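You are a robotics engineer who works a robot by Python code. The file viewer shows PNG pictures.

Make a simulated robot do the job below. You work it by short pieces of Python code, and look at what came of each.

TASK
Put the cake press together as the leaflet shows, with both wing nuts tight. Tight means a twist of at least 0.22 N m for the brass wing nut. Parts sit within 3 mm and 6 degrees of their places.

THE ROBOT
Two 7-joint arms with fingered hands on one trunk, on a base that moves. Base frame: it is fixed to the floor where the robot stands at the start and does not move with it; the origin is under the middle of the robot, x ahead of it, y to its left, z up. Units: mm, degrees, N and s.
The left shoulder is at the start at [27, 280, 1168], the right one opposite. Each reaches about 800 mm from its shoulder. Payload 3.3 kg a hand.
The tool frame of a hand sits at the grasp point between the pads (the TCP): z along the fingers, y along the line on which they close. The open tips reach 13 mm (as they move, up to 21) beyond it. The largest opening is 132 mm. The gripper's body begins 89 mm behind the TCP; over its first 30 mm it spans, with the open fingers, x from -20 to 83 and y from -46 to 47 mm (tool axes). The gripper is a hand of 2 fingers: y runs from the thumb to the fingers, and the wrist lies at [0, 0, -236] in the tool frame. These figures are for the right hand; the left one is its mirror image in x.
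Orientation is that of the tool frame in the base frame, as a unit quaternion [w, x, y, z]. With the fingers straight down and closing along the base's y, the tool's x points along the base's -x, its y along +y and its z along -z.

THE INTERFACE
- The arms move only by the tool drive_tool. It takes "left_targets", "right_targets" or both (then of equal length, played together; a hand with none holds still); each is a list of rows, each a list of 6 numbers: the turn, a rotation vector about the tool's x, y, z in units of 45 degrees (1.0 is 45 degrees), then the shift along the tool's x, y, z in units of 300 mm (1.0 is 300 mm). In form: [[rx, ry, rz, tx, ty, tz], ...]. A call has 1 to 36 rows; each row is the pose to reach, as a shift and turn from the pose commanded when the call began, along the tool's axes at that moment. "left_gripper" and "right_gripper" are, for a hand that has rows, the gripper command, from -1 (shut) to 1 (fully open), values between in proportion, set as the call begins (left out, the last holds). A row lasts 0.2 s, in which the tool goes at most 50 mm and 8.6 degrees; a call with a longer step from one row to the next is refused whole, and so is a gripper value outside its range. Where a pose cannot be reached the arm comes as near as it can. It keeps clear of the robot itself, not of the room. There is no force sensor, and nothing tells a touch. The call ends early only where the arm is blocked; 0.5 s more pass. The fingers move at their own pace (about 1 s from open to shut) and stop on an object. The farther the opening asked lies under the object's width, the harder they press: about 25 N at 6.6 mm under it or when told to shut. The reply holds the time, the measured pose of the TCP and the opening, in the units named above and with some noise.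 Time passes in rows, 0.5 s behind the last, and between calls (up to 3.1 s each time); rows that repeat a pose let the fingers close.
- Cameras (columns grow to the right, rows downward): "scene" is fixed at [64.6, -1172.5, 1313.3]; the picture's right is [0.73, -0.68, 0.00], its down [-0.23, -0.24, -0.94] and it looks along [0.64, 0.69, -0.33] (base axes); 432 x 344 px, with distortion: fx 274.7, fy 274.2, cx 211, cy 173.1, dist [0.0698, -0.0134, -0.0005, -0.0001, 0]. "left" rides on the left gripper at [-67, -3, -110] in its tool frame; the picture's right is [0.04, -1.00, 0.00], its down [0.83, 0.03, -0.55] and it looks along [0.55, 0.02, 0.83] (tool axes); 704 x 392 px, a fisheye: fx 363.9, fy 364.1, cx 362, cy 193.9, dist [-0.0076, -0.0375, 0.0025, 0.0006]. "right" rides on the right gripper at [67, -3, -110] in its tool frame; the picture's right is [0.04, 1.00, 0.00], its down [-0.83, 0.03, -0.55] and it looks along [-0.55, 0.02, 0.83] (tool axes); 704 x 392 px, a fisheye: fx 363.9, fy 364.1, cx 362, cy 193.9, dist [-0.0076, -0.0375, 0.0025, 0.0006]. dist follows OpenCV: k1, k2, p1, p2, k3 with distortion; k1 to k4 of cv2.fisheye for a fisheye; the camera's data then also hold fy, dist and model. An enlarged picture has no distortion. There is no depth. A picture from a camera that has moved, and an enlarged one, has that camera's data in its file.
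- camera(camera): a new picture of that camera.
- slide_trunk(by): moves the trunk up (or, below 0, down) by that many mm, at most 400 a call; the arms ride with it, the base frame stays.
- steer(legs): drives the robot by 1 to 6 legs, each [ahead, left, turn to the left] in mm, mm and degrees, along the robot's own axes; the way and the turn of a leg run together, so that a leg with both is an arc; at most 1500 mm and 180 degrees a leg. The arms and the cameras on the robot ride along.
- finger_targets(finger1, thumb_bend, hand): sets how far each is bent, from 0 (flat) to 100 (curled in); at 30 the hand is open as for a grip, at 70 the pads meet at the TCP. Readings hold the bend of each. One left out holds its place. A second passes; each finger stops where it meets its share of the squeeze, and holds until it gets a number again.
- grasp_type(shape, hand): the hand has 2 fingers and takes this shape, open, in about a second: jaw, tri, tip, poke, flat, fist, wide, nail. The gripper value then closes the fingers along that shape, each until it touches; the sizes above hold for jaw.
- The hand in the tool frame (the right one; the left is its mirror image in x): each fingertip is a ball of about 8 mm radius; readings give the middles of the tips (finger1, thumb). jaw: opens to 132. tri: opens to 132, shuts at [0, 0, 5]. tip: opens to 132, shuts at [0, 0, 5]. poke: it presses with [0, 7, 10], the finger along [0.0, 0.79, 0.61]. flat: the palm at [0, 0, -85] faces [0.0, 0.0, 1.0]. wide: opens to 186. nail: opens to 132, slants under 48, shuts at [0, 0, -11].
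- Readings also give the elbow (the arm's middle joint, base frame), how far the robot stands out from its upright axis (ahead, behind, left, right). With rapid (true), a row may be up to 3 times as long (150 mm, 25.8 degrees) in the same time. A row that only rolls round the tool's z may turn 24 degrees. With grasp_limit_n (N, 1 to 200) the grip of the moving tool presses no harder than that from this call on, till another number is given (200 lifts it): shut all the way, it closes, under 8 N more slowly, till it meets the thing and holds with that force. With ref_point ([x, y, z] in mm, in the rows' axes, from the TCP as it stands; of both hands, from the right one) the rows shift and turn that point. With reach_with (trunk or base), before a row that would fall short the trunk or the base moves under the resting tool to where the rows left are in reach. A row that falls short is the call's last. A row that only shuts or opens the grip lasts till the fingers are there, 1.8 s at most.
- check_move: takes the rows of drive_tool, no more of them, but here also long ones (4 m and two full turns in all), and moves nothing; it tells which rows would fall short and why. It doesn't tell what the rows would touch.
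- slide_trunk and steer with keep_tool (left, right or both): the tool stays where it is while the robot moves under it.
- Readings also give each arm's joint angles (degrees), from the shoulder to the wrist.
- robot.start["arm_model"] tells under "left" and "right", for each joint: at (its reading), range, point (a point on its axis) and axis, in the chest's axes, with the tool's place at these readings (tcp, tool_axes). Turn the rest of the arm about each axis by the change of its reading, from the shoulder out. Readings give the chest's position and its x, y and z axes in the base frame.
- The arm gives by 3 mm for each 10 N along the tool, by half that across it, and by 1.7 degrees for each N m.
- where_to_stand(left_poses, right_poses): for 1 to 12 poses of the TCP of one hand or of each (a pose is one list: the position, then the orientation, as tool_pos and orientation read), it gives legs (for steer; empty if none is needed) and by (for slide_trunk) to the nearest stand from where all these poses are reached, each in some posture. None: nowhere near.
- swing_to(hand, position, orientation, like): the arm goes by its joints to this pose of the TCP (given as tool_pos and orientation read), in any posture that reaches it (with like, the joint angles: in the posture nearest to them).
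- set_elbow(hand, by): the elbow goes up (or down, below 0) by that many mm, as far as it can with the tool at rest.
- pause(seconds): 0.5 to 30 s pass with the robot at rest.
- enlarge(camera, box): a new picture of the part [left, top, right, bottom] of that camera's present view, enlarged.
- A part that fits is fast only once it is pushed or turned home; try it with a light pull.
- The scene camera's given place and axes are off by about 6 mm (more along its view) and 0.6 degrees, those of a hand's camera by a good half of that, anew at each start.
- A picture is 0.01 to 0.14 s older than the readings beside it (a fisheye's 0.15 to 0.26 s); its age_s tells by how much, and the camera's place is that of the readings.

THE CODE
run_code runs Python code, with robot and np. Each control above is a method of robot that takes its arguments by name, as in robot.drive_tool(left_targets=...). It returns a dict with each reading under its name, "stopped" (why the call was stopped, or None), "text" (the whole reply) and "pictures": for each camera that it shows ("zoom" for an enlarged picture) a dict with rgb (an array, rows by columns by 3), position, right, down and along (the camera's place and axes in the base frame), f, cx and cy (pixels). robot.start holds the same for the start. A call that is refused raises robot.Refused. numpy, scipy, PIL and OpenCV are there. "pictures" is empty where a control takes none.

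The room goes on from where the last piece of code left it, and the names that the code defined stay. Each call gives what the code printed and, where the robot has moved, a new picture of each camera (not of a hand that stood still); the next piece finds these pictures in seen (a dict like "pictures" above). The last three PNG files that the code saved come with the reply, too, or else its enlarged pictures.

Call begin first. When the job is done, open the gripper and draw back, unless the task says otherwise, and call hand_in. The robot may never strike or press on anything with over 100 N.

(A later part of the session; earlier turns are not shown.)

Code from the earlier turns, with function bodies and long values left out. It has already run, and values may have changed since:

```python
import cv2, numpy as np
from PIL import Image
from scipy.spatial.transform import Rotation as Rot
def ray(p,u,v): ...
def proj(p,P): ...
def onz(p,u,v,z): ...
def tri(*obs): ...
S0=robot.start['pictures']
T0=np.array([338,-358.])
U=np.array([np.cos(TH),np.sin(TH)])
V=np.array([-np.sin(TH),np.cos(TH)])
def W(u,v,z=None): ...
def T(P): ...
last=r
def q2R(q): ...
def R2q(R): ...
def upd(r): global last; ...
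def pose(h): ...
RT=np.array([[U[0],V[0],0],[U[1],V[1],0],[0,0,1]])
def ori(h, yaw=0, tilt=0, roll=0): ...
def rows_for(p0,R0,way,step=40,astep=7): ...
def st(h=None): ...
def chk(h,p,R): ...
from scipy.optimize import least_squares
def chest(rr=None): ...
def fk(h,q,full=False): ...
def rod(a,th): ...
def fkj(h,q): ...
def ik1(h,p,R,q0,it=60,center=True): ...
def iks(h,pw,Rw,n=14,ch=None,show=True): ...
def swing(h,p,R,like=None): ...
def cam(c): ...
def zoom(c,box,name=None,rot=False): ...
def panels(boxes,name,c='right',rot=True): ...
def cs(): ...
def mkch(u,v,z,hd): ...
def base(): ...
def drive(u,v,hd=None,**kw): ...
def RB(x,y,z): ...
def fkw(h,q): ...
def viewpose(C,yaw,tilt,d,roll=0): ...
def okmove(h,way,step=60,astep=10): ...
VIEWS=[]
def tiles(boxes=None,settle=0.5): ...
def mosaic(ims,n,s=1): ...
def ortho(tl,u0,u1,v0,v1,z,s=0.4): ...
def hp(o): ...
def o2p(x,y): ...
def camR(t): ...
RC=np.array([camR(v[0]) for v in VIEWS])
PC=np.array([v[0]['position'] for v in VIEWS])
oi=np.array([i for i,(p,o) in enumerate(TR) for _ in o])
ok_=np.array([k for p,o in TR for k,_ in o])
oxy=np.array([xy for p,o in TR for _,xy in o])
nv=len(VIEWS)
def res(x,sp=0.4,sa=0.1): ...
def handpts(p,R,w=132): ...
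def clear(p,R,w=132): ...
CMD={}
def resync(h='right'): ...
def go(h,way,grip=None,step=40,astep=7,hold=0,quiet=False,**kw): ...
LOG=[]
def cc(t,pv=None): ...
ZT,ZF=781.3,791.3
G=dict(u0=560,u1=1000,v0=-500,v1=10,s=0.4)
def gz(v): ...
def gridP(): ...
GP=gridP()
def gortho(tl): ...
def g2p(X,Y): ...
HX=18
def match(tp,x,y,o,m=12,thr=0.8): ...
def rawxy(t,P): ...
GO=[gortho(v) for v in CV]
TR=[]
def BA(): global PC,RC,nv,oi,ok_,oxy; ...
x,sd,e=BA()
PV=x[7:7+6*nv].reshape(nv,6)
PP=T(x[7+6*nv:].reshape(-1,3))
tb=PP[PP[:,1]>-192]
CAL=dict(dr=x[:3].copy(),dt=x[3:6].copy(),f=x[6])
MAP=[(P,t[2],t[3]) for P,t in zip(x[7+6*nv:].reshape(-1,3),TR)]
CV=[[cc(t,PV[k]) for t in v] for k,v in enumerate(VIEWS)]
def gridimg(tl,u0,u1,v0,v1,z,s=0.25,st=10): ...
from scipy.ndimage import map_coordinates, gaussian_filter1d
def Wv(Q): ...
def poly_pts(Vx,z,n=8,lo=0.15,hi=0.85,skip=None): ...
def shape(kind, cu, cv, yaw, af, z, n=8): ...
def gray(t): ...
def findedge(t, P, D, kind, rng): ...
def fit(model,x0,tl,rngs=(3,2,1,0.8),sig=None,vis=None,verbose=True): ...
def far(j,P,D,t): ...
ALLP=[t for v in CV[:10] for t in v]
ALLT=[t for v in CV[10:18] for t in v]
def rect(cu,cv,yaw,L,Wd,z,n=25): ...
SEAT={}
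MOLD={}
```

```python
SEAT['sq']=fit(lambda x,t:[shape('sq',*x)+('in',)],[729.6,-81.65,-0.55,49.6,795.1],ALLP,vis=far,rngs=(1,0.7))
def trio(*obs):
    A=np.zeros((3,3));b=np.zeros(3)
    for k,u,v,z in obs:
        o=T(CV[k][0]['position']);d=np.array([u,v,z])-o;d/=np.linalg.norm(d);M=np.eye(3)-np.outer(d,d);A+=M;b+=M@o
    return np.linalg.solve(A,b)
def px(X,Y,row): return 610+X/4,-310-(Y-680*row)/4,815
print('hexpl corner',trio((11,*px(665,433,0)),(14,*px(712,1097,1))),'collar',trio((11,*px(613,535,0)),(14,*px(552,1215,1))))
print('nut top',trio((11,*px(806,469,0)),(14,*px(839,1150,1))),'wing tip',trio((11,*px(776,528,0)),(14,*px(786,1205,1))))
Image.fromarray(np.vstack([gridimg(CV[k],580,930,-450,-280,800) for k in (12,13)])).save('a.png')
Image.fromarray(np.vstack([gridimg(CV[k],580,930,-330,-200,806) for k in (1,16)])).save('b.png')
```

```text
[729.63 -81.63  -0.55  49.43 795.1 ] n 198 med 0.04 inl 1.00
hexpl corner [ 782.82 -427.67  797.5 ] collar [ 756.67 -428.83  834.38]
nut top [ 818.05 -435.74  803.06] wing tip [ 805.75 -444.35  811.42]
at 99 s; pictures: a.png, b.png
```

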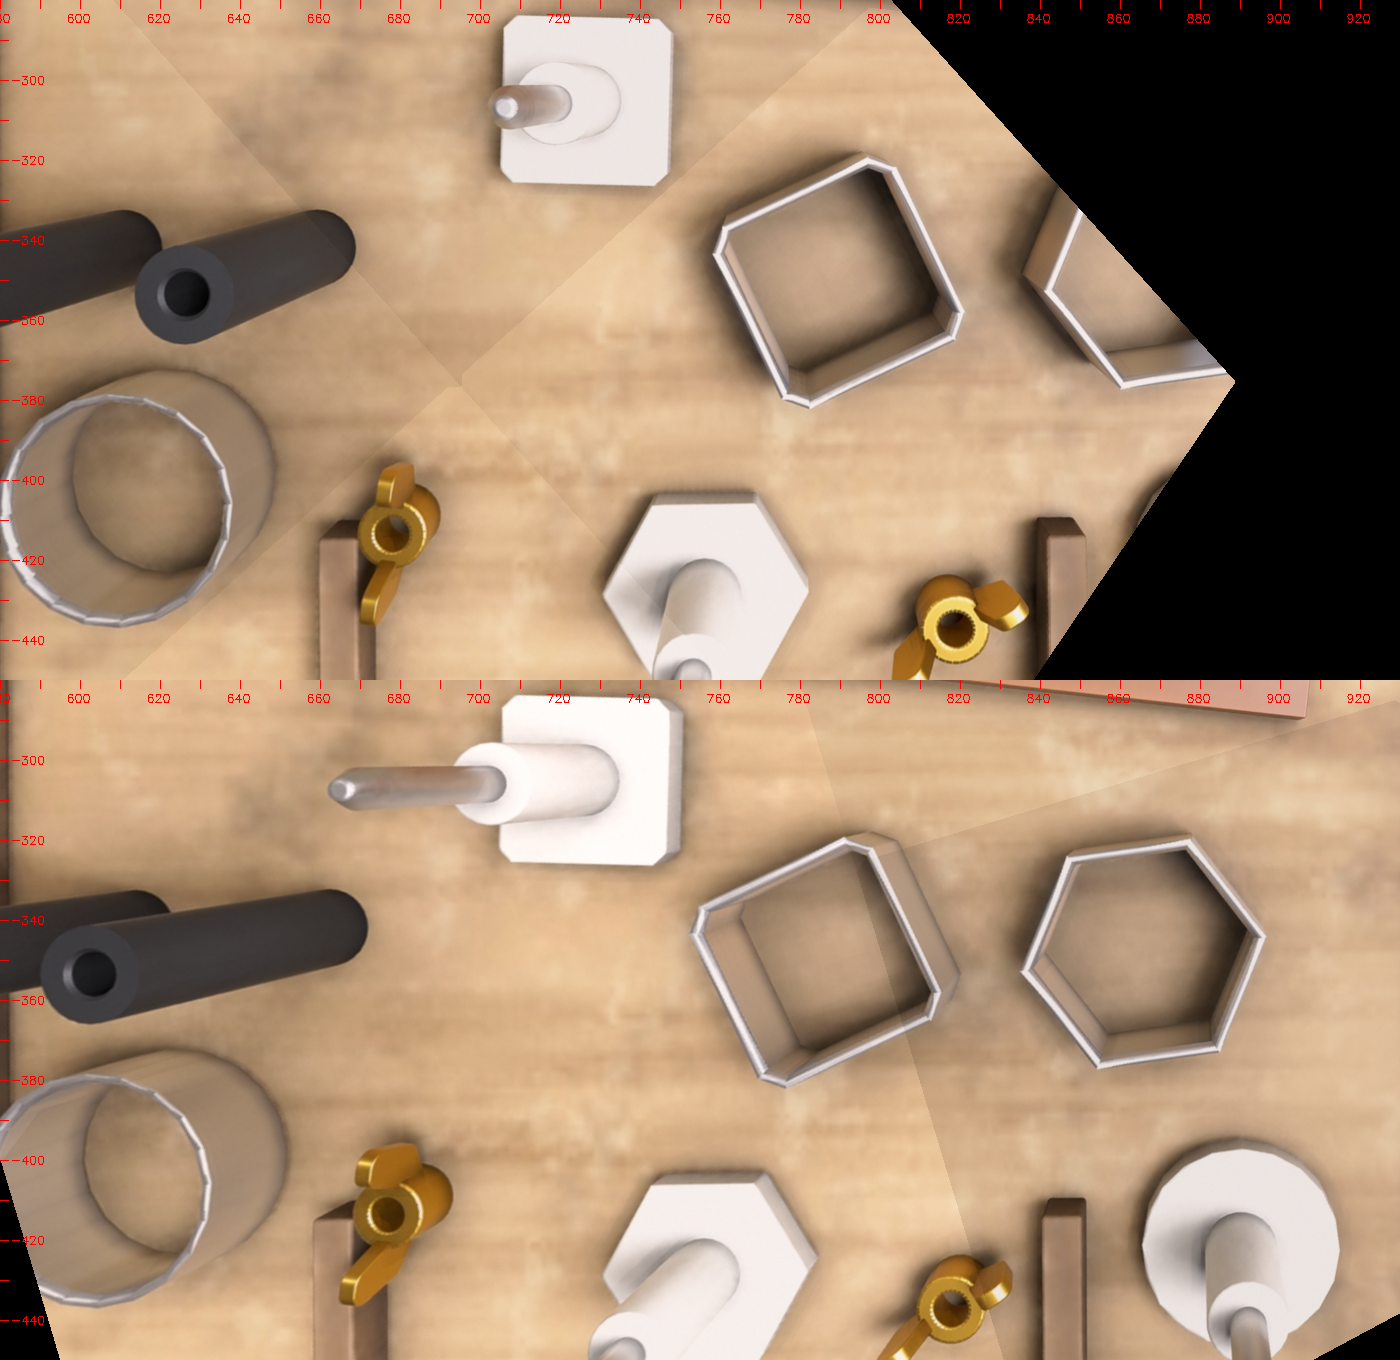

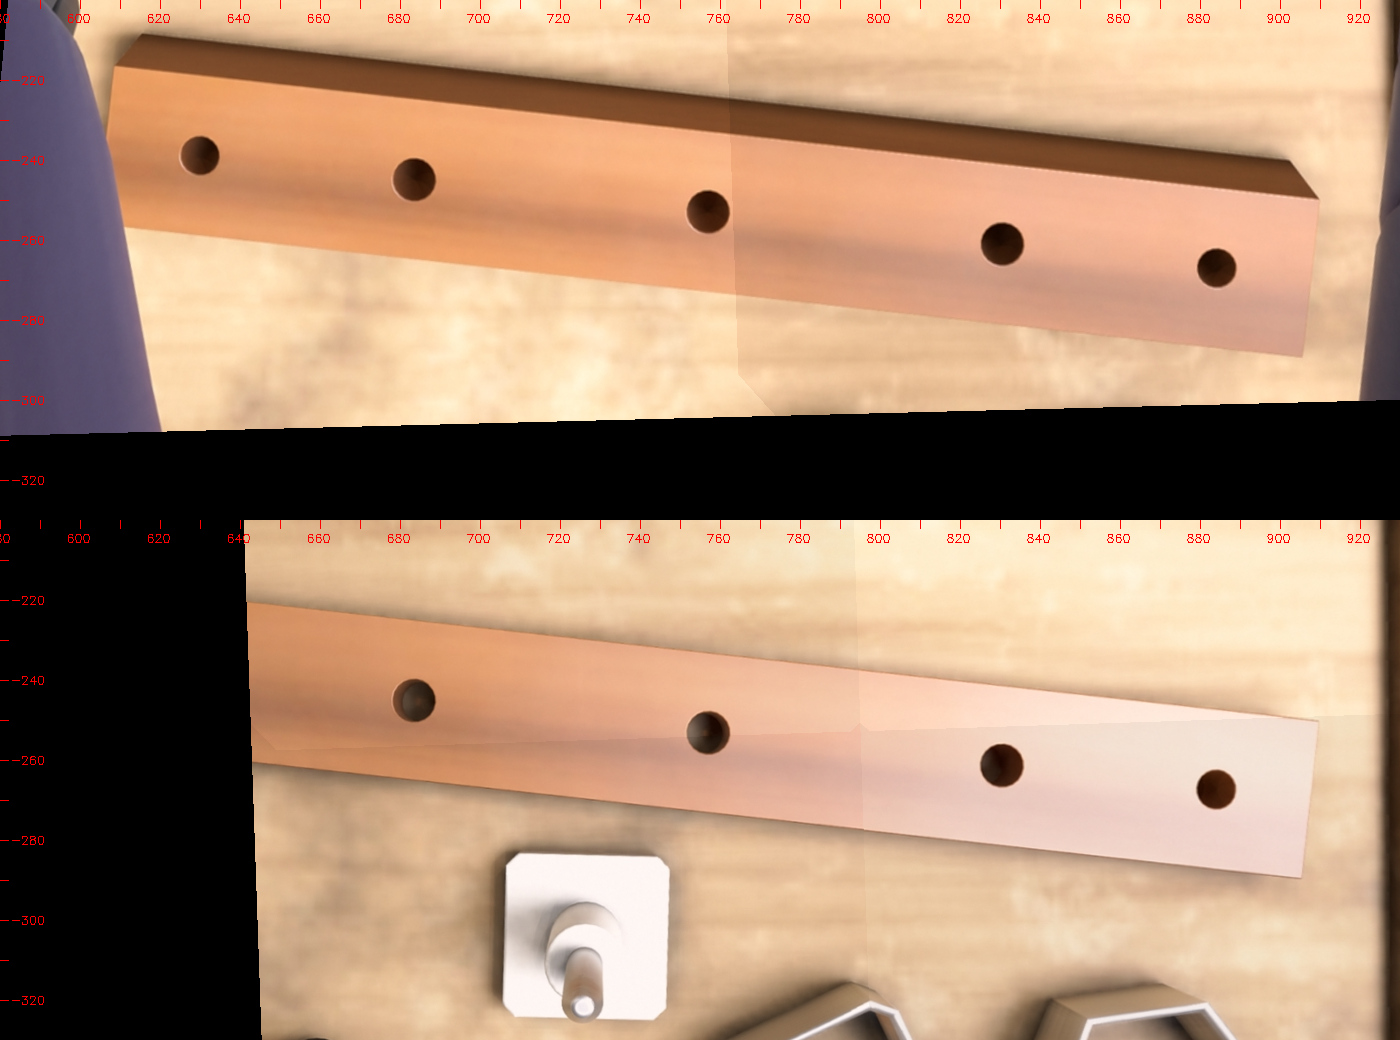

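```python
def px(X,Y,row): return 580+X/4,-280-(Y-680*row)/4,800
sl=trio((12,*px(185,294,0)),(13,*px(90,974,1)));print('sleeve',sl)
tip=trio((12,*px(506,107,0)),(13,*px(342,790,1)));print('tip',tip)
nt=trio((12,*px(392,535,0)),(13,*px(386,1214,1)));print('nut2',nt, 'wings',trio((12,*px(370,615,0)),(13,*px(350,1295,1))),trio((12,*px(387,485,0)),(13,*px(367,1165,1))))
print('post top',trio((12,*px(320,538,0)),(13,*px(314,1218,1))))
circ=lambda x,kind='edge':[shape('rd',x[0],x[1],0,x[2],x[3])+(kind,)]
SLV=[fit(lambda x,t:circ(x,'in'),[sl[0],sl[1],20,sl[2]],ALLT,vis=far,rngs=(1.5,1,0.6)) if 0 else fit(lambda x,t:circ(x),[sl[0],sl[1],20,sl[2]],ALLT,vis=far,rngs=(1.5,1,0.6))]
print('bore');fit(lambda x,t:circ(x,'out'),[sl[0],sl[1],9.5,sl[2]],ALLT,rngs=(1.5,1,0.6))
SLV.append(fit(lambda x,t:circ(x),[sl[0]-48,sl[1],20,sl[2]],ALLT,vis=far,rngs=(3,1.5,1,0.6),sig=[9,9,.1,.1]))
PLG={}
for k,x0 in dict(sq=[726.5,-305,-1,42,797.7],hex=[756.7,-428.8,31,45,797.7],rd=[890,-422.5,0,49,797.7]).items():
    PLG[k]=fit(lambda x,t:[shape(k,*x)+('edge',)],x0,ALLT,vis=far,rngs=(2,1,0.6))
    print('  collar',end=' ');fit(lambda x,t:circ(x),[PLG[k][0],PLG[k][1],17,834.4],ALLT,vis=far,rngs=(1.5,1,0.6))
NUT=[fit(lambda x,t:circ(x),[818.05,-435.7,16,803],ALLT,vis=far,rngs=(1.5,1,0.6)),fit(lambda x,t:circ(x),[nt[0],nt[1],16,803],ALLT,vis=far,rngs=(1.5,1,0.6))]
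HOLE=[fit(lambda x,t:circ(x,'out'),[u,v,10,806],ALLT+ALLP,rngs=(1.5,1,0.6)) for u,v in [(630,-239),(683.5,-245),(757,-253),(830.5,-261),(884,-267)]]
BAR=fit(lambda x,t:[rect(*x)+('edge',)],[757,-253,-6.3,302,40,806],ALLT+ALLP,vis=far,rngs=(2,1,.6))
def px(X,Y,row): return 575+X/4,-15-(Y-500*row)/4,794
print('stud tip',trio((1,*px(1342,354,0)),(8,*px(1322,503,1))),'thread start',trio((1,*px(1266,319,0)),(8,*px(1257,597,1))))
ims=[]
for k in (0,2,3,5,6,7,8,9):
    q=[(t,proj(t,W(857.6,-82.9,885))[0]) for t in CV[k]];q=[(t,p) for t,p in q if 0<p[0]<704 and 0<p[1]<704]
    if q:
        t,p=q[0];M=np.array([[2.5,0,175-2.5*p[0]],[0,2.5,175-2.5*p[1]]]);ims.append(cv2.warpAffine(t['rgb'],M,(350,350),flags=cv2.INTER_CUBIC));cv2.circle(ims[-1],(175,175),2,(255,0,0),-1)
Image.fromarray(mosaic(ims,4)).save('a.png')
```

```text
sleeve [ 656.03 -342.94  850.24]
tip [ 726.89 -305.01  874.63]
nut2 [ 679.54 -411.87  803.94] wings [ 677.48 -427.34  812.22] [ 681.54 -396.39  812.25]
post top [ 661.74 -412.79  803.81]
[ 655.4  -343.18   19.84  849.74] n 144 med 0.04 inl 0.99
bore
[ 655.5  -343.12    9.17  848.97] n 234 med 0.06 inl 0.92
[ 605.46 -343.34   19.93  849.7 ] n 61 med 0.02 inl 0.98
[ 726.41 -304.99   -1.46   41.64  800.68] n 107 med 0.03 inl 0.96
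  collar [ 726.   -304.97   17.46  834.78] n 85 med 0.14 inl 0.80
[ 756.3  -428.06   31.02   44.58  800.61] n 132 med 0.05 inl 0.97
  collar [ 756.28 -428.13   17.64  835.17] n 107 med 0.09 inl 0.93
[ 890.14 -421.45    2.32   48.71  800.73] n 110 med 0.08 inl 0.97
  collar [ 890.19 -421.65   17.49  835.1 ] n 72 med 0.07 inl 0.96
[ 819.14 -437.33   13.75  802.51] n 139 med 0.29 inl 0.60
[ 678.9  -412.37   16.75  802.9 ] n 111 med 0.08 inl 0.84
[ 629.81 -238.97    9.6   805.73] n 601 med 0.05 inl 0.99
[ 683.44 -244.99   10.64  805.72] n 805 med 0.05 inl 1.00
[ 756.98 -253.06   10.7   805.71] n 1033 med 0.06 inl 1.00
[ 830.5  -261.15   10.69  805.69] n 738 med 0.06 inl 1.00
[ 884.18 -267.16    9.7   805.66] n 601 med 0.06 inl 1.00
[ 756.87 -253.     -6.3   303.34   39.53  805.85] n 892 med 0.09 inl 0.95
stud tip [857.49 -83.36 890.73] thread start [858.25 -82.37 863.78]
at 99 s; pictures: a.png
```

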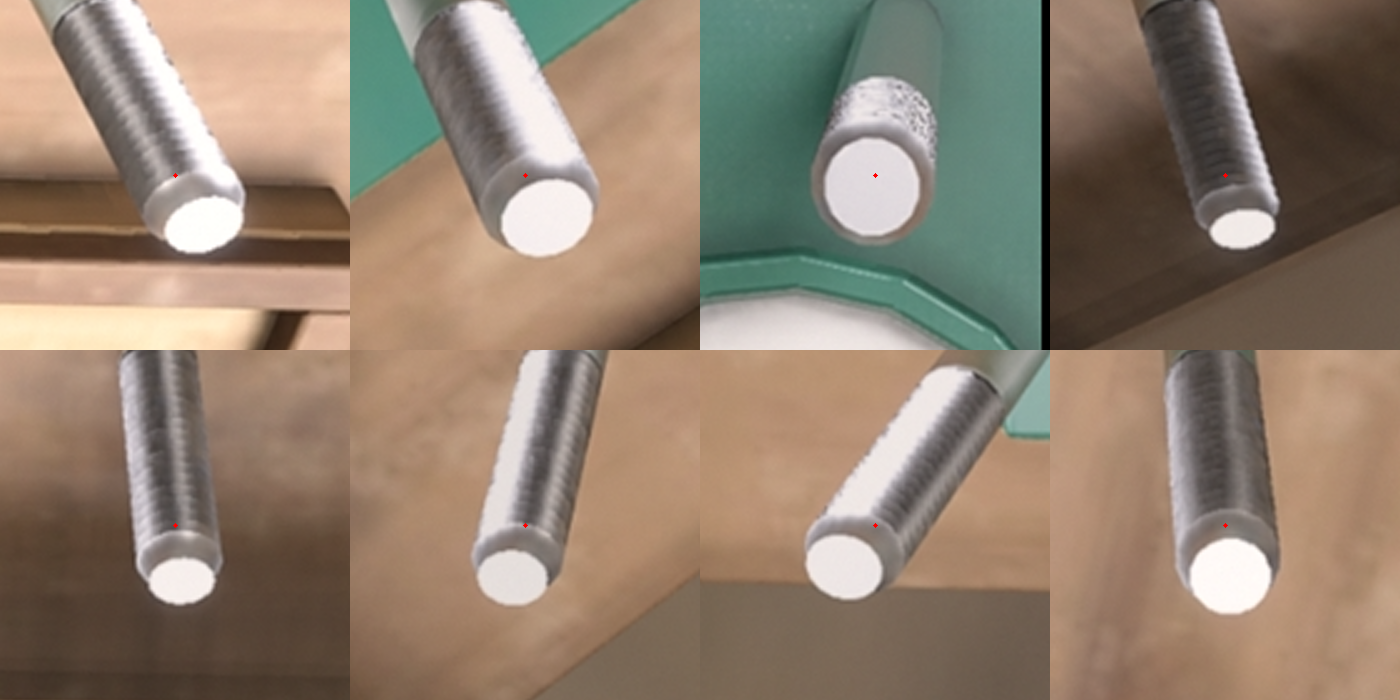

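```python
ST=[fit(lambda x,t:circ(x,'in'),[857.6,-82.9,6,890.7],ALLP,rngs=(1.5,1,0.6)),fit(lambda x,t:circ(x,'in'),[601.7,-80.5,6,890.7],ALLP+CV[18],rngs=(1.5,1,0.6),sig=[9,9,.1,.1])]
def gval(w): return float(np.clip(w/132*2-1,-1,1))
go('right',(W(760,-330,960),ori('right',-45)),grip=gval(50),hold=2)
print(last['right_fingertips'],last['right_bend'])
def scenezoom(P,half=20):
    q=proj(S0['scene'],P)[0];return zoom('scene',[q[0]-half,q[1]-half,q[0]+half,q[1]+half])
a=scenezoom(W(760,-330,1000),30);b=zoom('right',[250,100,480,330])
go('right',CMD['right'],grip=gval(20),hold=3);print(last['right_fingertips'],last['right_bend'])
c=scenezoom(W(760,-330,1000),30);d=zoom('right',[300,120,420,240])
Image.fromarray(mosaic([cv2.resize(i['rgb'],(704,704),interpolation=cv2.INTER_CUBIC) for i in (a,b,c,d)],2)).save('a.png')
```

```text
[857.7  -82.85   5.98 890.79] n 499 med 0.03 inl 0.98
[601.52 -80.47   5.93 890.74] n 74 med 0.02 inl 0.89
at [ 761.61 -329.14  959.6 ] err [ 1.61  0.86 -0.4 ] ang [ 0.03 -0.11  0.13] w 48.2
[[0.3, 33.1, 4.9], [-0.2, -33.3, 5.5]] [55.0, 56.0]
at [ 761.63 -329.04  959.8 ] err [ 1.63  0.96 -0.2 ] ang [-0.11 -0.03  0.23] w 20.0
[[0.4, 17.8, 5.1], [-0.2, -18.5, 4.3]] [64.0, 64.0]
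at 104 s; pictures: scene, right, a.png
```

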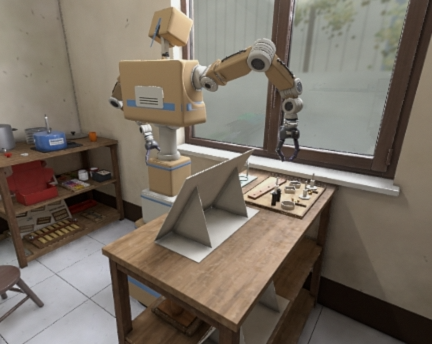

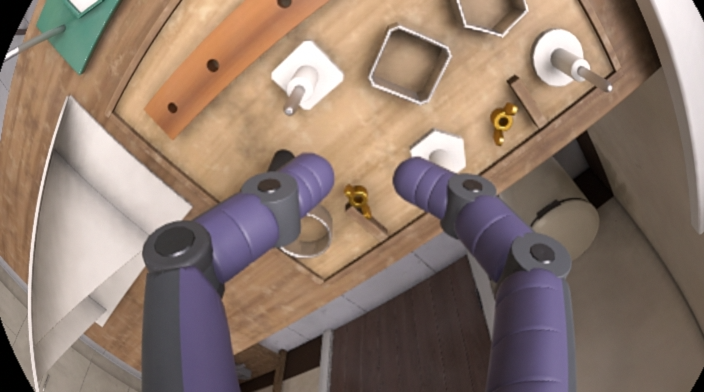

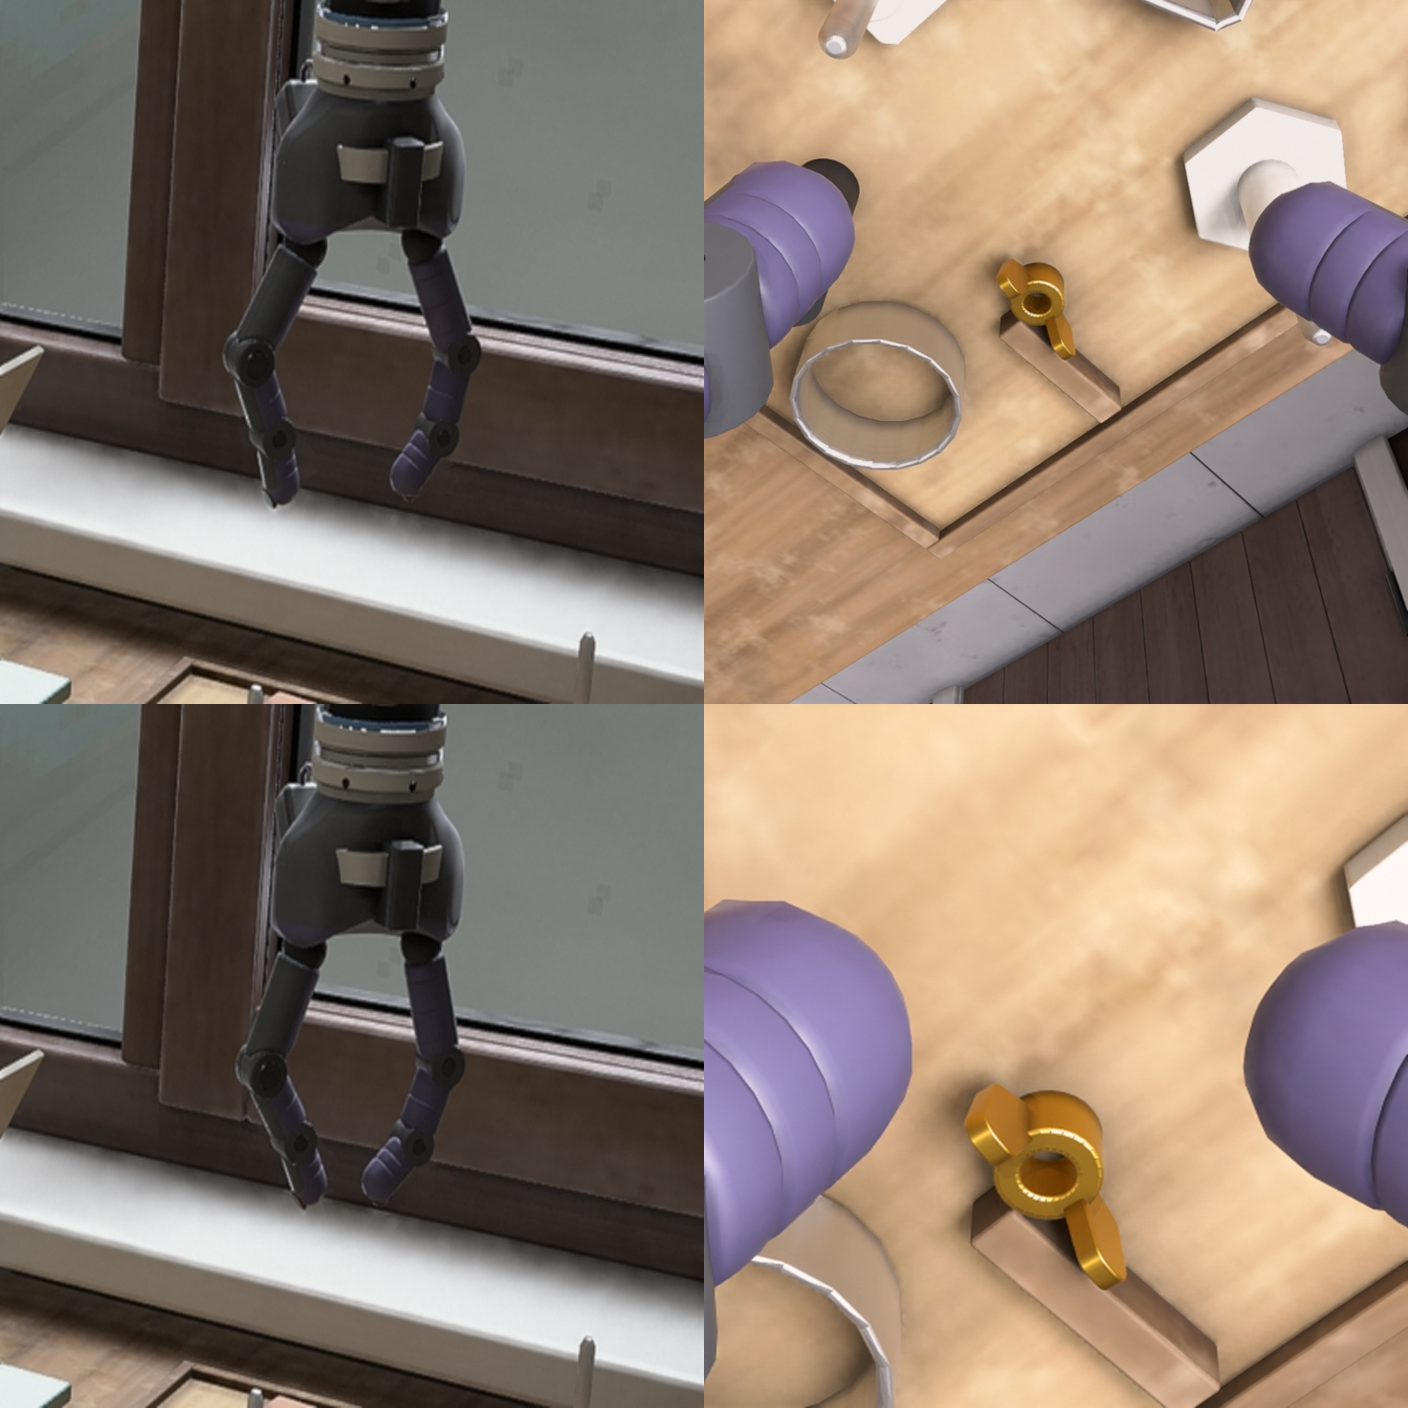

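```python
def localize(raw,verbose=True):
    tl=[cc(t) for t in raw];obs=[];m=10;n=HX+m+10
    g=np.arange(-n,n+1)*0.4;DU,DV=np.meshgrid(g,-g);OFF=np.concatenate([DU[...,None]*U+DV[...,None]*V,np.zeros(DU.shape+(1,))],-1).reshape(-1,3)
    MP=np.array([q[0] for q in MAP])
    for t in tl:
        q=proj(t,MP);dep=(MP-t['position'])@t['along'];sc=t['f']/np.maximum(dep,1)
        sel=np.where((dep>40)&(q.min(1)>8*sc)&(q.max(1)<703-8*sc))[0]
        if not len(sel): continue
        im=t['rgb'].astype(np.float32).mean(2);s_=np.median(sc[sel])*0.4
        if s_>1.5: im=cv2.GaussianBlur(im,(0,0),0.4*s_)
        for i in sel:
            P,tp,_=MAP[i];w=proj(t,P+OFF).reshape(DU.shape+(2,)).astype(np.float32)
            gg=np.log(cv2.remap(im,w[...,0],w[...,1],cv2.INTER_LINEAR,borderMode=cv2.BORDER_REPLICATE)+10)
            d=np.clip(cv2.GaussianBlur(gg,(0,0),1.2)-cv2.GaussianBlur(gg,(0,0),4),-.06,.06)
            mm=match(tp,n,n,(None,np.ones(d.shape,bool),d),m=m,thr=0.75)
            if mm:
                Q=P+np.r_[(mm[0]-n)*.4*U-(mm[1]-n)*.4*V,0];obs.append((t['nom'],P,proj(t,Q)[0],sc[i]))
    if len(obs)<4:
        if verbose: print('localize: only',len(obs))
        return np.zeros(6)
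    def f(pv):
        C={id(t):cc(t,pv) for t in raw}
        e=np.array([(proj(C[id(t)],P)[0]-q)/s for t,P,q,s in obs])/0.08
        e=e/np.sqrt(np.sqrt(1+(e**2).sum(1,keepdims=True)/4))
        return np.concatenate([e.ravel(),pv[:3]/0.08,pv[3:]/0.7])
    so=least_squares(f,np.zeros(6));sd=np.sqrt(np.diag(np.linalg.inv(so.jac.T@so.jac)))
    if verbose: print('loc n',len(obs),'rot',so.x[:3],'dT',RT.T@so.x[3:],'sd',sd[3:],'med %.2f'%(np.median(np.abs(so.fun[:-6]))*.08))
    return so.x
# nominal mount from a reading
r=upd(robot.pause(seconds=0.5));pc=cam('right');p,R=pose('right')
print(R.T@(pc['position']-p));print(R.T@camR(pc))
MOUNT_R=R.T@camR(pc);MOUNT_T=R.T@(pc['position']-p)
def toolpose(t,pv):
    Rc=camR(t)@Rot.from_rotvec(np.radians(pv[:3])).as_matrix();Rt=Rc@MOUNT_R.T
    return t['position']+pv[3:]-camR(t)@MOUNT_R.T@MOUNT_T,Rt
raw=tiles(settle=0);pv=localize(raw);tp_,tR=toolpose(raw[0],pv);print(T(tp_),T(CMD['right'][0]))
z=zoom('right',[270,100,470,300]);t=cc(z,pv);im=z['rgb'].copy()
for y in (-18.15,18.15):
    c=tp_+tR@[0,y,5];d=c-t['position'];d/=np.linalg.norm(d);a=np.cross(d,[0,0,1]);a/=np.linalg.norm(a);b=np.cross(d,a)
    for th in np.linspace(0,6.28,40):
        q=proj(t,c+8*(a*np.cos(th)+b*np.sin(th)))[0];cv2.circle(im,(int(round(q[0])),int(round(q[1]))),1,(0,255,0),-1)
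Image.fromarray(im).save('a.png')
for k,v in (('start',robot.start),):
    p,R=np.array(v['right_tool_pos']),q2R(v['right_orientation']);print(R.T@(v['pictures']['right']['position']-p));print(np.round(R.T@camR(v['pictures']['right']),4).tolist(),np.round(MOUNT_R,4).tolist())
```

```text
[  67.65   -4.65 -112.17]
[[ 0.04 -0.83 -0.55]
 [ 1.    0.03  0.02]
 [-0.   -0.55  0.83]]
loc n 113 rot [ 0.02 -0.07  0.02] dT [ 0.84 -2.24 -1.19] sd [0.1  0.1  0.05] med 0.04
[ 762.47 -331.28  958.51] [ 760. -330.  960.]
[  68.7   -2.8 -110.5]
[[0.0416, -0.8333, -0.5513], [0.9991, 0.0347, 0.0229], [0.0, -0.5518, 0.834]] [[0.0407, -0.8326, -0.5524], [0.9992, 0.0336, 0.0229], [-0.0005, -0.5529, 0.8333]]
at 104 s; pictures: scene, a.png
```

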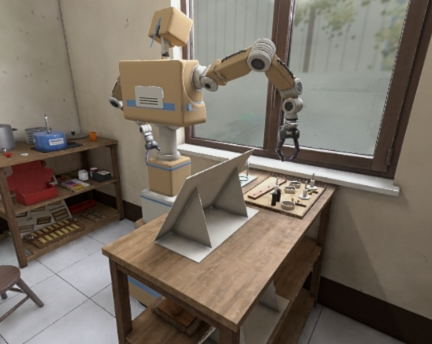

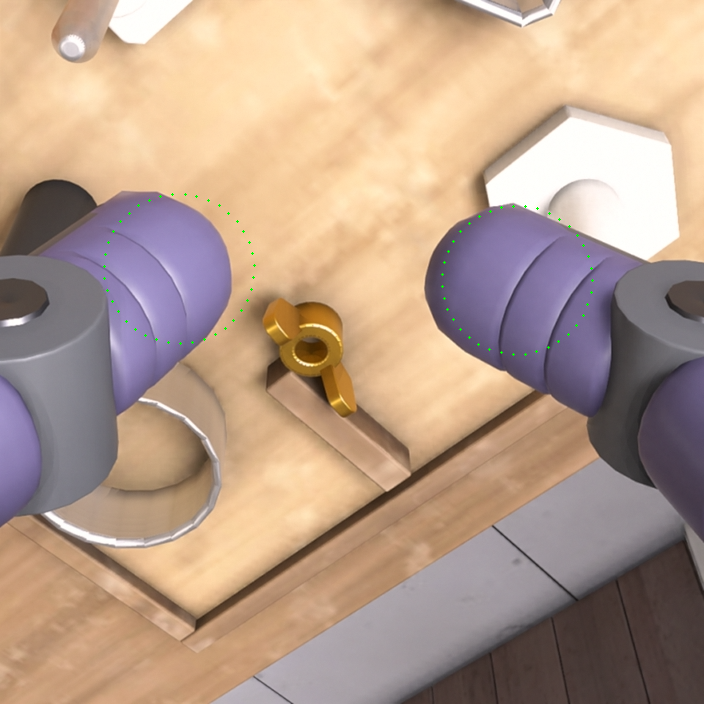

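```python
MT=np.array([m[1].T@(VIEWS[k][0]['position']-m[0]) for k,c,m in LOG]);print(MT,MT.mean(0),MT.std(0))
MR=Rot.from_matrix([m[1].T@camR(VIEWS[k][0]) for k,c,m in LOG]);MOUNT_R=MR.mean().as_matrix();print(np.round(MOUNT_R,4).tolist(),np.degrees((MR.mean().inv()*MR).as_rotvec()).std(0))
MOUNT_T=np.array([67,-2.7,-110.])
for k,c,m in LOG:
    p,R=toolpose(VIEWS[k][0],PV[k]);print(k,'true-cmd',RT.T@(p-c[0]),RT.T@np.degrees(Rot.from_matrix(R@c[1].T).as_rotvec()),'true-read',RT.T@(p-m[0]))
tp_,tR=toolpose(raw[0],pv);print(T(tp_),T(CMD['right'][0]),T(pose('right')[0]))
im=z['rgb'].copy()
for y in (-18.15,18.15):
    c=tp_+tR@[0,y,5];d=c-t['position'];d/=np.linalg.norm(d);a=np.cross(d,[0,0,1]);a/=np.linalg.norm(a);b=np.cross(d,a)
    for th in np.linspace(0,6.28,40):
        q=proj(t,c+8*(a*np.cos(th)+b*np.sin(th)))[0];cv2.circle(im,(int(round(q[0])),int(round(q[1]))),1,(0,255,0),-1)
Image.fromarray(im[120:420]).resize((1408,600),Image.LANCZOS).save('a.png')
```

```text
[[  66.03   -5.61 -110.62]
 [  66.59   -4.24 -112.13]
 [  65.48   -1.97 -110.55]
 [  66.69   -2.26 -111.08]
 [  65.76   -2.79 -111.76]
 [  66.75   -5.38 -109.39]
 [  68.87   -3.14 -111.28]
 [  67.27   -1.91 -110.96]
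 [  66.56   -4.26 -111.51]] [  66.67   -3.51 -111.03] [0.93 1.34 0.76]
[[0.0406, -0.832, -0.5533], [0.9992, 0.0335, 0.0231], [-0.0007, -0.5538, 0.8326]] [0.05 0.11 0.1 ]
10 true-cmd [0.38 0.84 0.6 ] [ 0.11 -0.02  0.08] true-read [-1.99 -0.94  1.32]
11 true-cmd [ 0.02  0.35 -1.07] [ 0.12 -0.03  0.12] true-read [-0.9  -1.11  1.12]
12 true-cmd [-0.1  -0.49  0.66] [ 0.09 -0.24 -0.08] true-read [-0.92 -0.89  0.34]
13 true-cmd [-0.23  0.65 -0.01] [ 0.04  0.11 -0.27] true-read [ 0.15 -1.02  1.3 ]
14 true-cmd [-0.89  1.    0.79] [ 0.15  0.17 -0.04] true-read [-0.69 -1.38  0.98]
15 true-cmd [ 1.05 -0.37  0.93] [0.08 0.31 0.12] true-read [-0.75 -2.6   0.71]
16 true-cmd [ 0.68 -0.13 -0.78] [-0.12  0.1  -0.2 ] true-read [-1.66 -0.39  1.52]
17 true-cmd [0.41 0.82 0.58] [-0.06  0.21 -0.19] true-read [-0.32 -0.65  1.07]
18 true-cmd [-0.26  1.26  0.54] [ 0.03  0.08 -0.08] true-read [-0.86 -1.06  1.39]
[ 761.62 -329.34  960.6 ] [ 760. -330.  960.] [ 761.63 -329.04  959.7 ]
at 104 s; pictures: a.png
```

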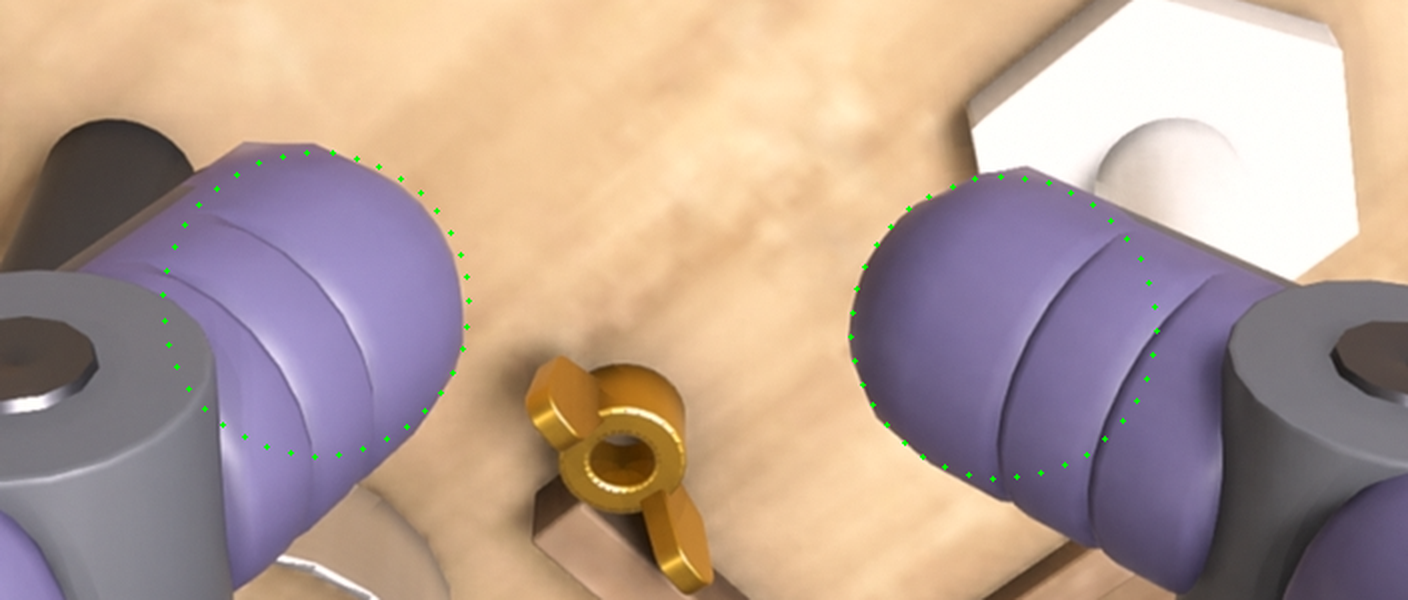

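```python
from scipy.spatial import cKDTree
ZT,ZF,ZP=781.9,791.9,795.1
def prism(kind,cu,cv,yaw,af,z0,z1):
    N={'hex':6,'sq':4,'rd':24}[kind];a=np.radians(yaw)+(np.arange(N)+.5)*2*np.pi/N
    Vx=np.c_[cu+np.cos(a)*af/2/np.cos(np.pi/N),cv+np.sin(a)*af/2/np.cos(np.pi/N)]
    return np.vstack([poly_pts(Vx,z,2 if kind=='rd' else 16,0,1)[0] for z in np.linspace(z0,z1,max(2,int((z1-z0)/3)))])
def boxc(cu,cv,yaw,L,Wd,z0,z1):
    g=np.array([[a,b,z] for a in np.linspace(-L/2,L/2,int(L/3)+2) for b in np.linspace(-Wd/2,Wd/2,int(Wd/3)+2) for z in (z0,z1)])
    return g@Rot.from_euler('z',yaw,degrees=True).as_matrix().T+[cu,cv,0]
def moldc(k,u,v,y,z): return prism(k,u,v,y,MOLD[k][3]+2,z,z+21.2)
def plgc(k,u,v,y,z): return np.vstack([prism(k,u,v,y,PLG[k][3],z,z+8.8),prism('rd',u,v,0,17.5,z+9,z+43),prism('rd',u,v,0,8,z+43,z+83)])
CL={}
for k in MOLD: CL['m'+k]=moldc(k,*MOLD[k][:3],ZF);CL['p'+k]=plgc(k,*PLG[k][:3],ZF)
for i in (0,1):
    CL['s%d'%i]=prism('rd',*SLV[i][:2],0,20,ZF,849.8);CL['st%d'%i]=prism('rd',*ST[i][:2],0,8,ZP,891)
CL['bar']=boxc(756.9,-253,-6.3,303.5,40,ZF,805.8)
CL['post0']=boxc(846,-437,0,10,50,ZF,804);CL['post1']=boxc(666.7,-438,0,10,50,ZF,804)
CL['n0']=boxc(818.05,-435.7,38,38,8,ZF,813);CL['n1']=boxc(679.5,-411.9,83,38,8,ZF,813)
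def fingers(w):
    out=[]
    for s_ in(-1,1):
        K=np.array([[w/2+8,5,8],[w/2+19.5,-15,10],[w*0.3+40,-55,13],[25,-115,13]])
        for a,b in zip(K[:-1],K[1:]):
            for f_ in np.linspace(0,1,8):
                y,z,rr=a+(b-a)*f_;out.append([0,s_*y,z,rr])
    return np.array(out)
def fclear(u,v,z,yaw,w,skip=()):
    R=RT.T@ori('right',yaw);F=fingers(w);best=(99,None)
    Q=np.vstack([np.array([u,v,z+dz])+F[:,:3]@R.T for dz in range(0,90,6)]);rr=np.tile(F[:,3],15)
    for n,c in CL.items():
        if n in skip: continue
        d=(cKDTree(c).query(Q)[0]-rr).min()
        if d<best[0]: best=(round(float(d),1),n)
    return best
for k in MOLD:
    m=MOLD[k];per={'hex':60,'sq':90,'rd':15}[k]
    print(k,[(round(y),fclear(m[0],m[1],ZF+20,y,m[3]+16,('m'+k,)),clear(W(m[0],m[1],ZF+20),ori('right',y),m[3]+16)['leaf']) for y in np.arange(m[2]-180,181,per) if -91<y<135])
```

```text
sq [(-64, (17.7, 'psq'), 154), (26, (6.5, 'mhex'), 143), (116, (17.7, 'psq'), 124)]
hex [(-82, (5.6, 'prd'), 243), (-22, (6.7, 'msq'), 236), (38, (8.8, 'msq'), 210), (98, (5.6, 'prd'), 209)]
rd [(-89, (-9.8, 's1'), 7), (-74, (-8.7, 's1'), 24), (-59, (-2.6, 's1'), 27), (-44, (5.3, 'post1'), 33), (-29, (-0.6, 'post1'), 25), (-14, (-4.0, 'post1'), 16), (1, (2.0, 'n1'), 5), (16, (5.2, 'n1'), 0), (31, (9.5, 's0'), 10), (46, (-4.6, 's0'), 26), (61, (-9.5, 's0'), 2), (76, (1.6, 's0'), 0), (91, (-9.8, 's1'), 7), (106, (-8.7, 's1'), 24), (121, (-2.6, 's1'), 27)]
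at 104 s; pictures: none, as the robot has not moved
```

```python
def yawof(R):
    y=RT.T@R[:,1];return np.degrees(np.arctan2(y[1],y[0]))
def look(boxes=None,sync=True,settle=0.5):
    global RAW,TL,TRUE,PVL
    RAW=tiles(boxes,settle);PVL=localize(RAW);TL=[cc(t,PVL) for t in RAW];TRUE=toolpose(RAW[0],PVL)
    p,R=CMD['right']
    print('true',T(TRUE[0]),'yaw %.2f'%yawof(TRUE[1]),'true-cmd',RT.T@(TRUE[0]-p),RT.T@np.degrees(Rot.from_matrix(TRUE[1]@R.T).as_rotvec()))
    if sync: CMD['right']=TRUE
def mv(u,v,z,yaw,tilt=0,roll=0,check=True,**kw):
    tgt=(W(u,v,z),ori('right',yaw,tilt,roll))
    if check:
        ok,t=okmove('right',tgt)
        if not ok: raise RuntimeError(t)
    return go('right',tgt,**kw)
def show(name='a.png',tl=None,s=1,curves=()):
    ims=[]
    for t in (tl or TL):
        im=t['rgb'].copy()
        for P,col in curves:
            for q in proj(t,Wv(P)):
                if 0<=q[0]<704 and 0<=q[1]<704: cv2.circle(im,(int(round(q[0]*16)),int(round(q[1]*16))),20,col,-1,cv2.LINE_AA,4)
        ims.append(im)
    Image.fromarray(mosaic(ims,2,s)).save(name)
m=MOLD['sq'];yw=m[2]+90
mv(780,-340,950,30,grip=gval(66));mv(m[0],m[1],900,yw);look()
mv(m[0],m[1],840,yw,step=20);look();print(last['right_joint angles'])
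show(s=0.7,curves=[(shape('sq',*m)[0],(0,255,0))])
```

```text
at [ 781.53 -339.3   950.8 ] err [1.53 0.7  0.8 ] ang [0.04 0.25 0.2 ] w 65.8
at [ 791.09 -347.26  899.1 ] err [ 2.06  0.62 -0.9 ] ang [0.09 0.24 0.25] w 65.8
loc n 105 rot [-0.04  0.04  0.01] dT [ 0.77 -0.6  -0.97] sd [0.08 0.04 0.05] med 0.03
true [ 789.93 -347.7   899.8 ] yaw 115.67 true-cmd [ 0.9   0.19 -0.2 ] [0.06 0.31 0.11]
at [ 789.4  -348.95  840.7 ] err [ 0.37 -1.07  0.7 ] ang [ 0.15 -0.33 -0.  ] w 65.8
loc n 57 rot [-0.02 -0.05  0.1 ] dT [ 0.54 -0.13 -0.82] sd [0.08 0.04 0.07] med 0.03
true [ 789.36 -348.7   840.78] yaw 115.60 true-cmd [ 0.34 -0.82  0.78] [-0.03 -0.32  0.05]
[5.5, 95.7, -69.3, 79.2, -26.3, 15.3, -30.3]
at 112 s; pictures: scene, right, a.png
```

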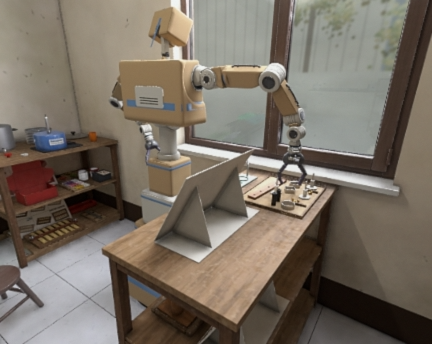

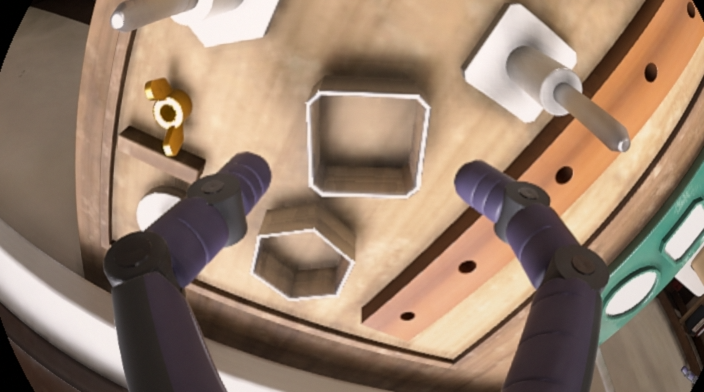

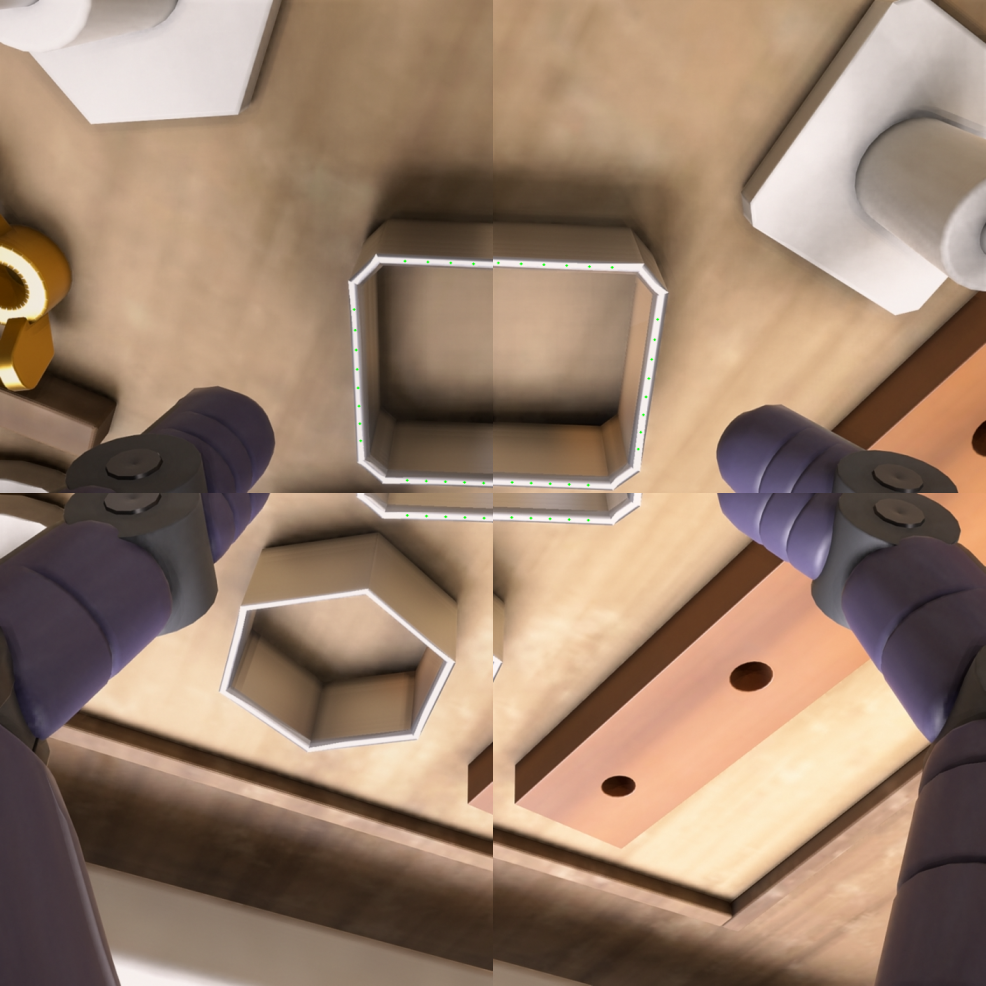

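```python
mv(m[0],m[1],812,yw,step=12);look(sync=False)
def close(N,h='right'):
    p,R=CMD[h];r=go(h,(p,R),grip=-1,grasp_limit_n=N,hold=2);print('tips',last[h+'_fingertips'],last[h+'_bend']);return r
close(12)
mv(m[0],m[1],835,yw,step=8);look(sync=False)
def partmodel(fn):
    # x = u,v,z, rx,ry (deg, table axes), yaw ; fn gives curves in the part's frame
    def model(x,t):
        R=partR(x);return [(P@R.T+x[:3],D@R.T,k) for P,D,k in fn(x,t)]
    return model
def partR(x): return Rot.from_rotvec(np.radians([x[3],x[4],0])).as_matrix()@Rot.from_euler('z',x[5],degrees=True).as_matrix()
def inhand(x):
    p,R=TRUE;return R.T@(W(*x[:3])-p),R.T@RT@partR(x)
def fromhand(H,tool=None):
    p,R=tool or TRUE;P=T(p+R@H[0]);M=RT.T@R@H[1];z=M[:,2];ax=np.cross([0,0,1],z);s_=np.linalg.norm(ax);rv=ax/max(s_,1e-9)*np.arcsin(min(1,s_))
    Mz=Rot.from_rotvec(-rv).as_matrix()@M
    return np.r_[P,np.degrees(rv[:2]),np.degrees(np.arctan2(Mz[1,0],Mz[0,0]))]
def moldfn(k): return lambda x,t:[shape(k,0,0,0,MOLD[k][3],21.2,12)+('ridge',)]
X=fit(partmodel(moldfn('sq')),[m[0],m[1],ZF+23,0,0,m[2]],TL);H=inhand(X);print('in hand',H[0])
show(s=0.7,curves=[(c[0],(0,255,0)) for c in partmodel(moldfn('sq'))(X,None)])
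```

```text
at [ 788.   -345.89  811.3 ] err [-1.02  1.99 -0.7 ] ang [-0.14  0.21 -0.47] w 65.8
loc n 29 rot [0.02 0.01 0.02] dT [1.52 0.34 0.46] sd [0.08 0.06 0.1 ] med 0.05
true [ 788.5  -347.38  811.87] yaw 115.12 true-cmd [-0.52  0.5  -0.13] [-0.16  0.22 -0.44]
at [ 788.08 -347.44  811.1 ] err [-0.94  0.44 -0.9 ] ang [-0.14  0.21 -0.47] w 42.8
tips [[0.1, 29.7, 5.0], [0.3, -28.5, 4.0]] [57.0, 57.0]
at [ 787.54 -346.61  832.6 ] err [-1.48  1.27 -2.4 ] ang [-0.25  0.2  -0.47] w 42.8
loc n 32 rot [-0.02 -0.04  0.05] dT [ 0.99 -0.25 -1.  ] sd [0.11 0.07 0.08] med 0.04
true [ 788.23 -347.66  833.15] yaw 115.15 true-cmd [-0.8   0.22 -1.85] [-0.13  0.14 -0.41]
[ 788.53 -347.41  813.81   -0.55   -0.28   25.41] n 59 med 0.02 inl 0.97
in hand [-0.44  0.12 19.34]
at 116 s; pictures: scene, right, a.png
```

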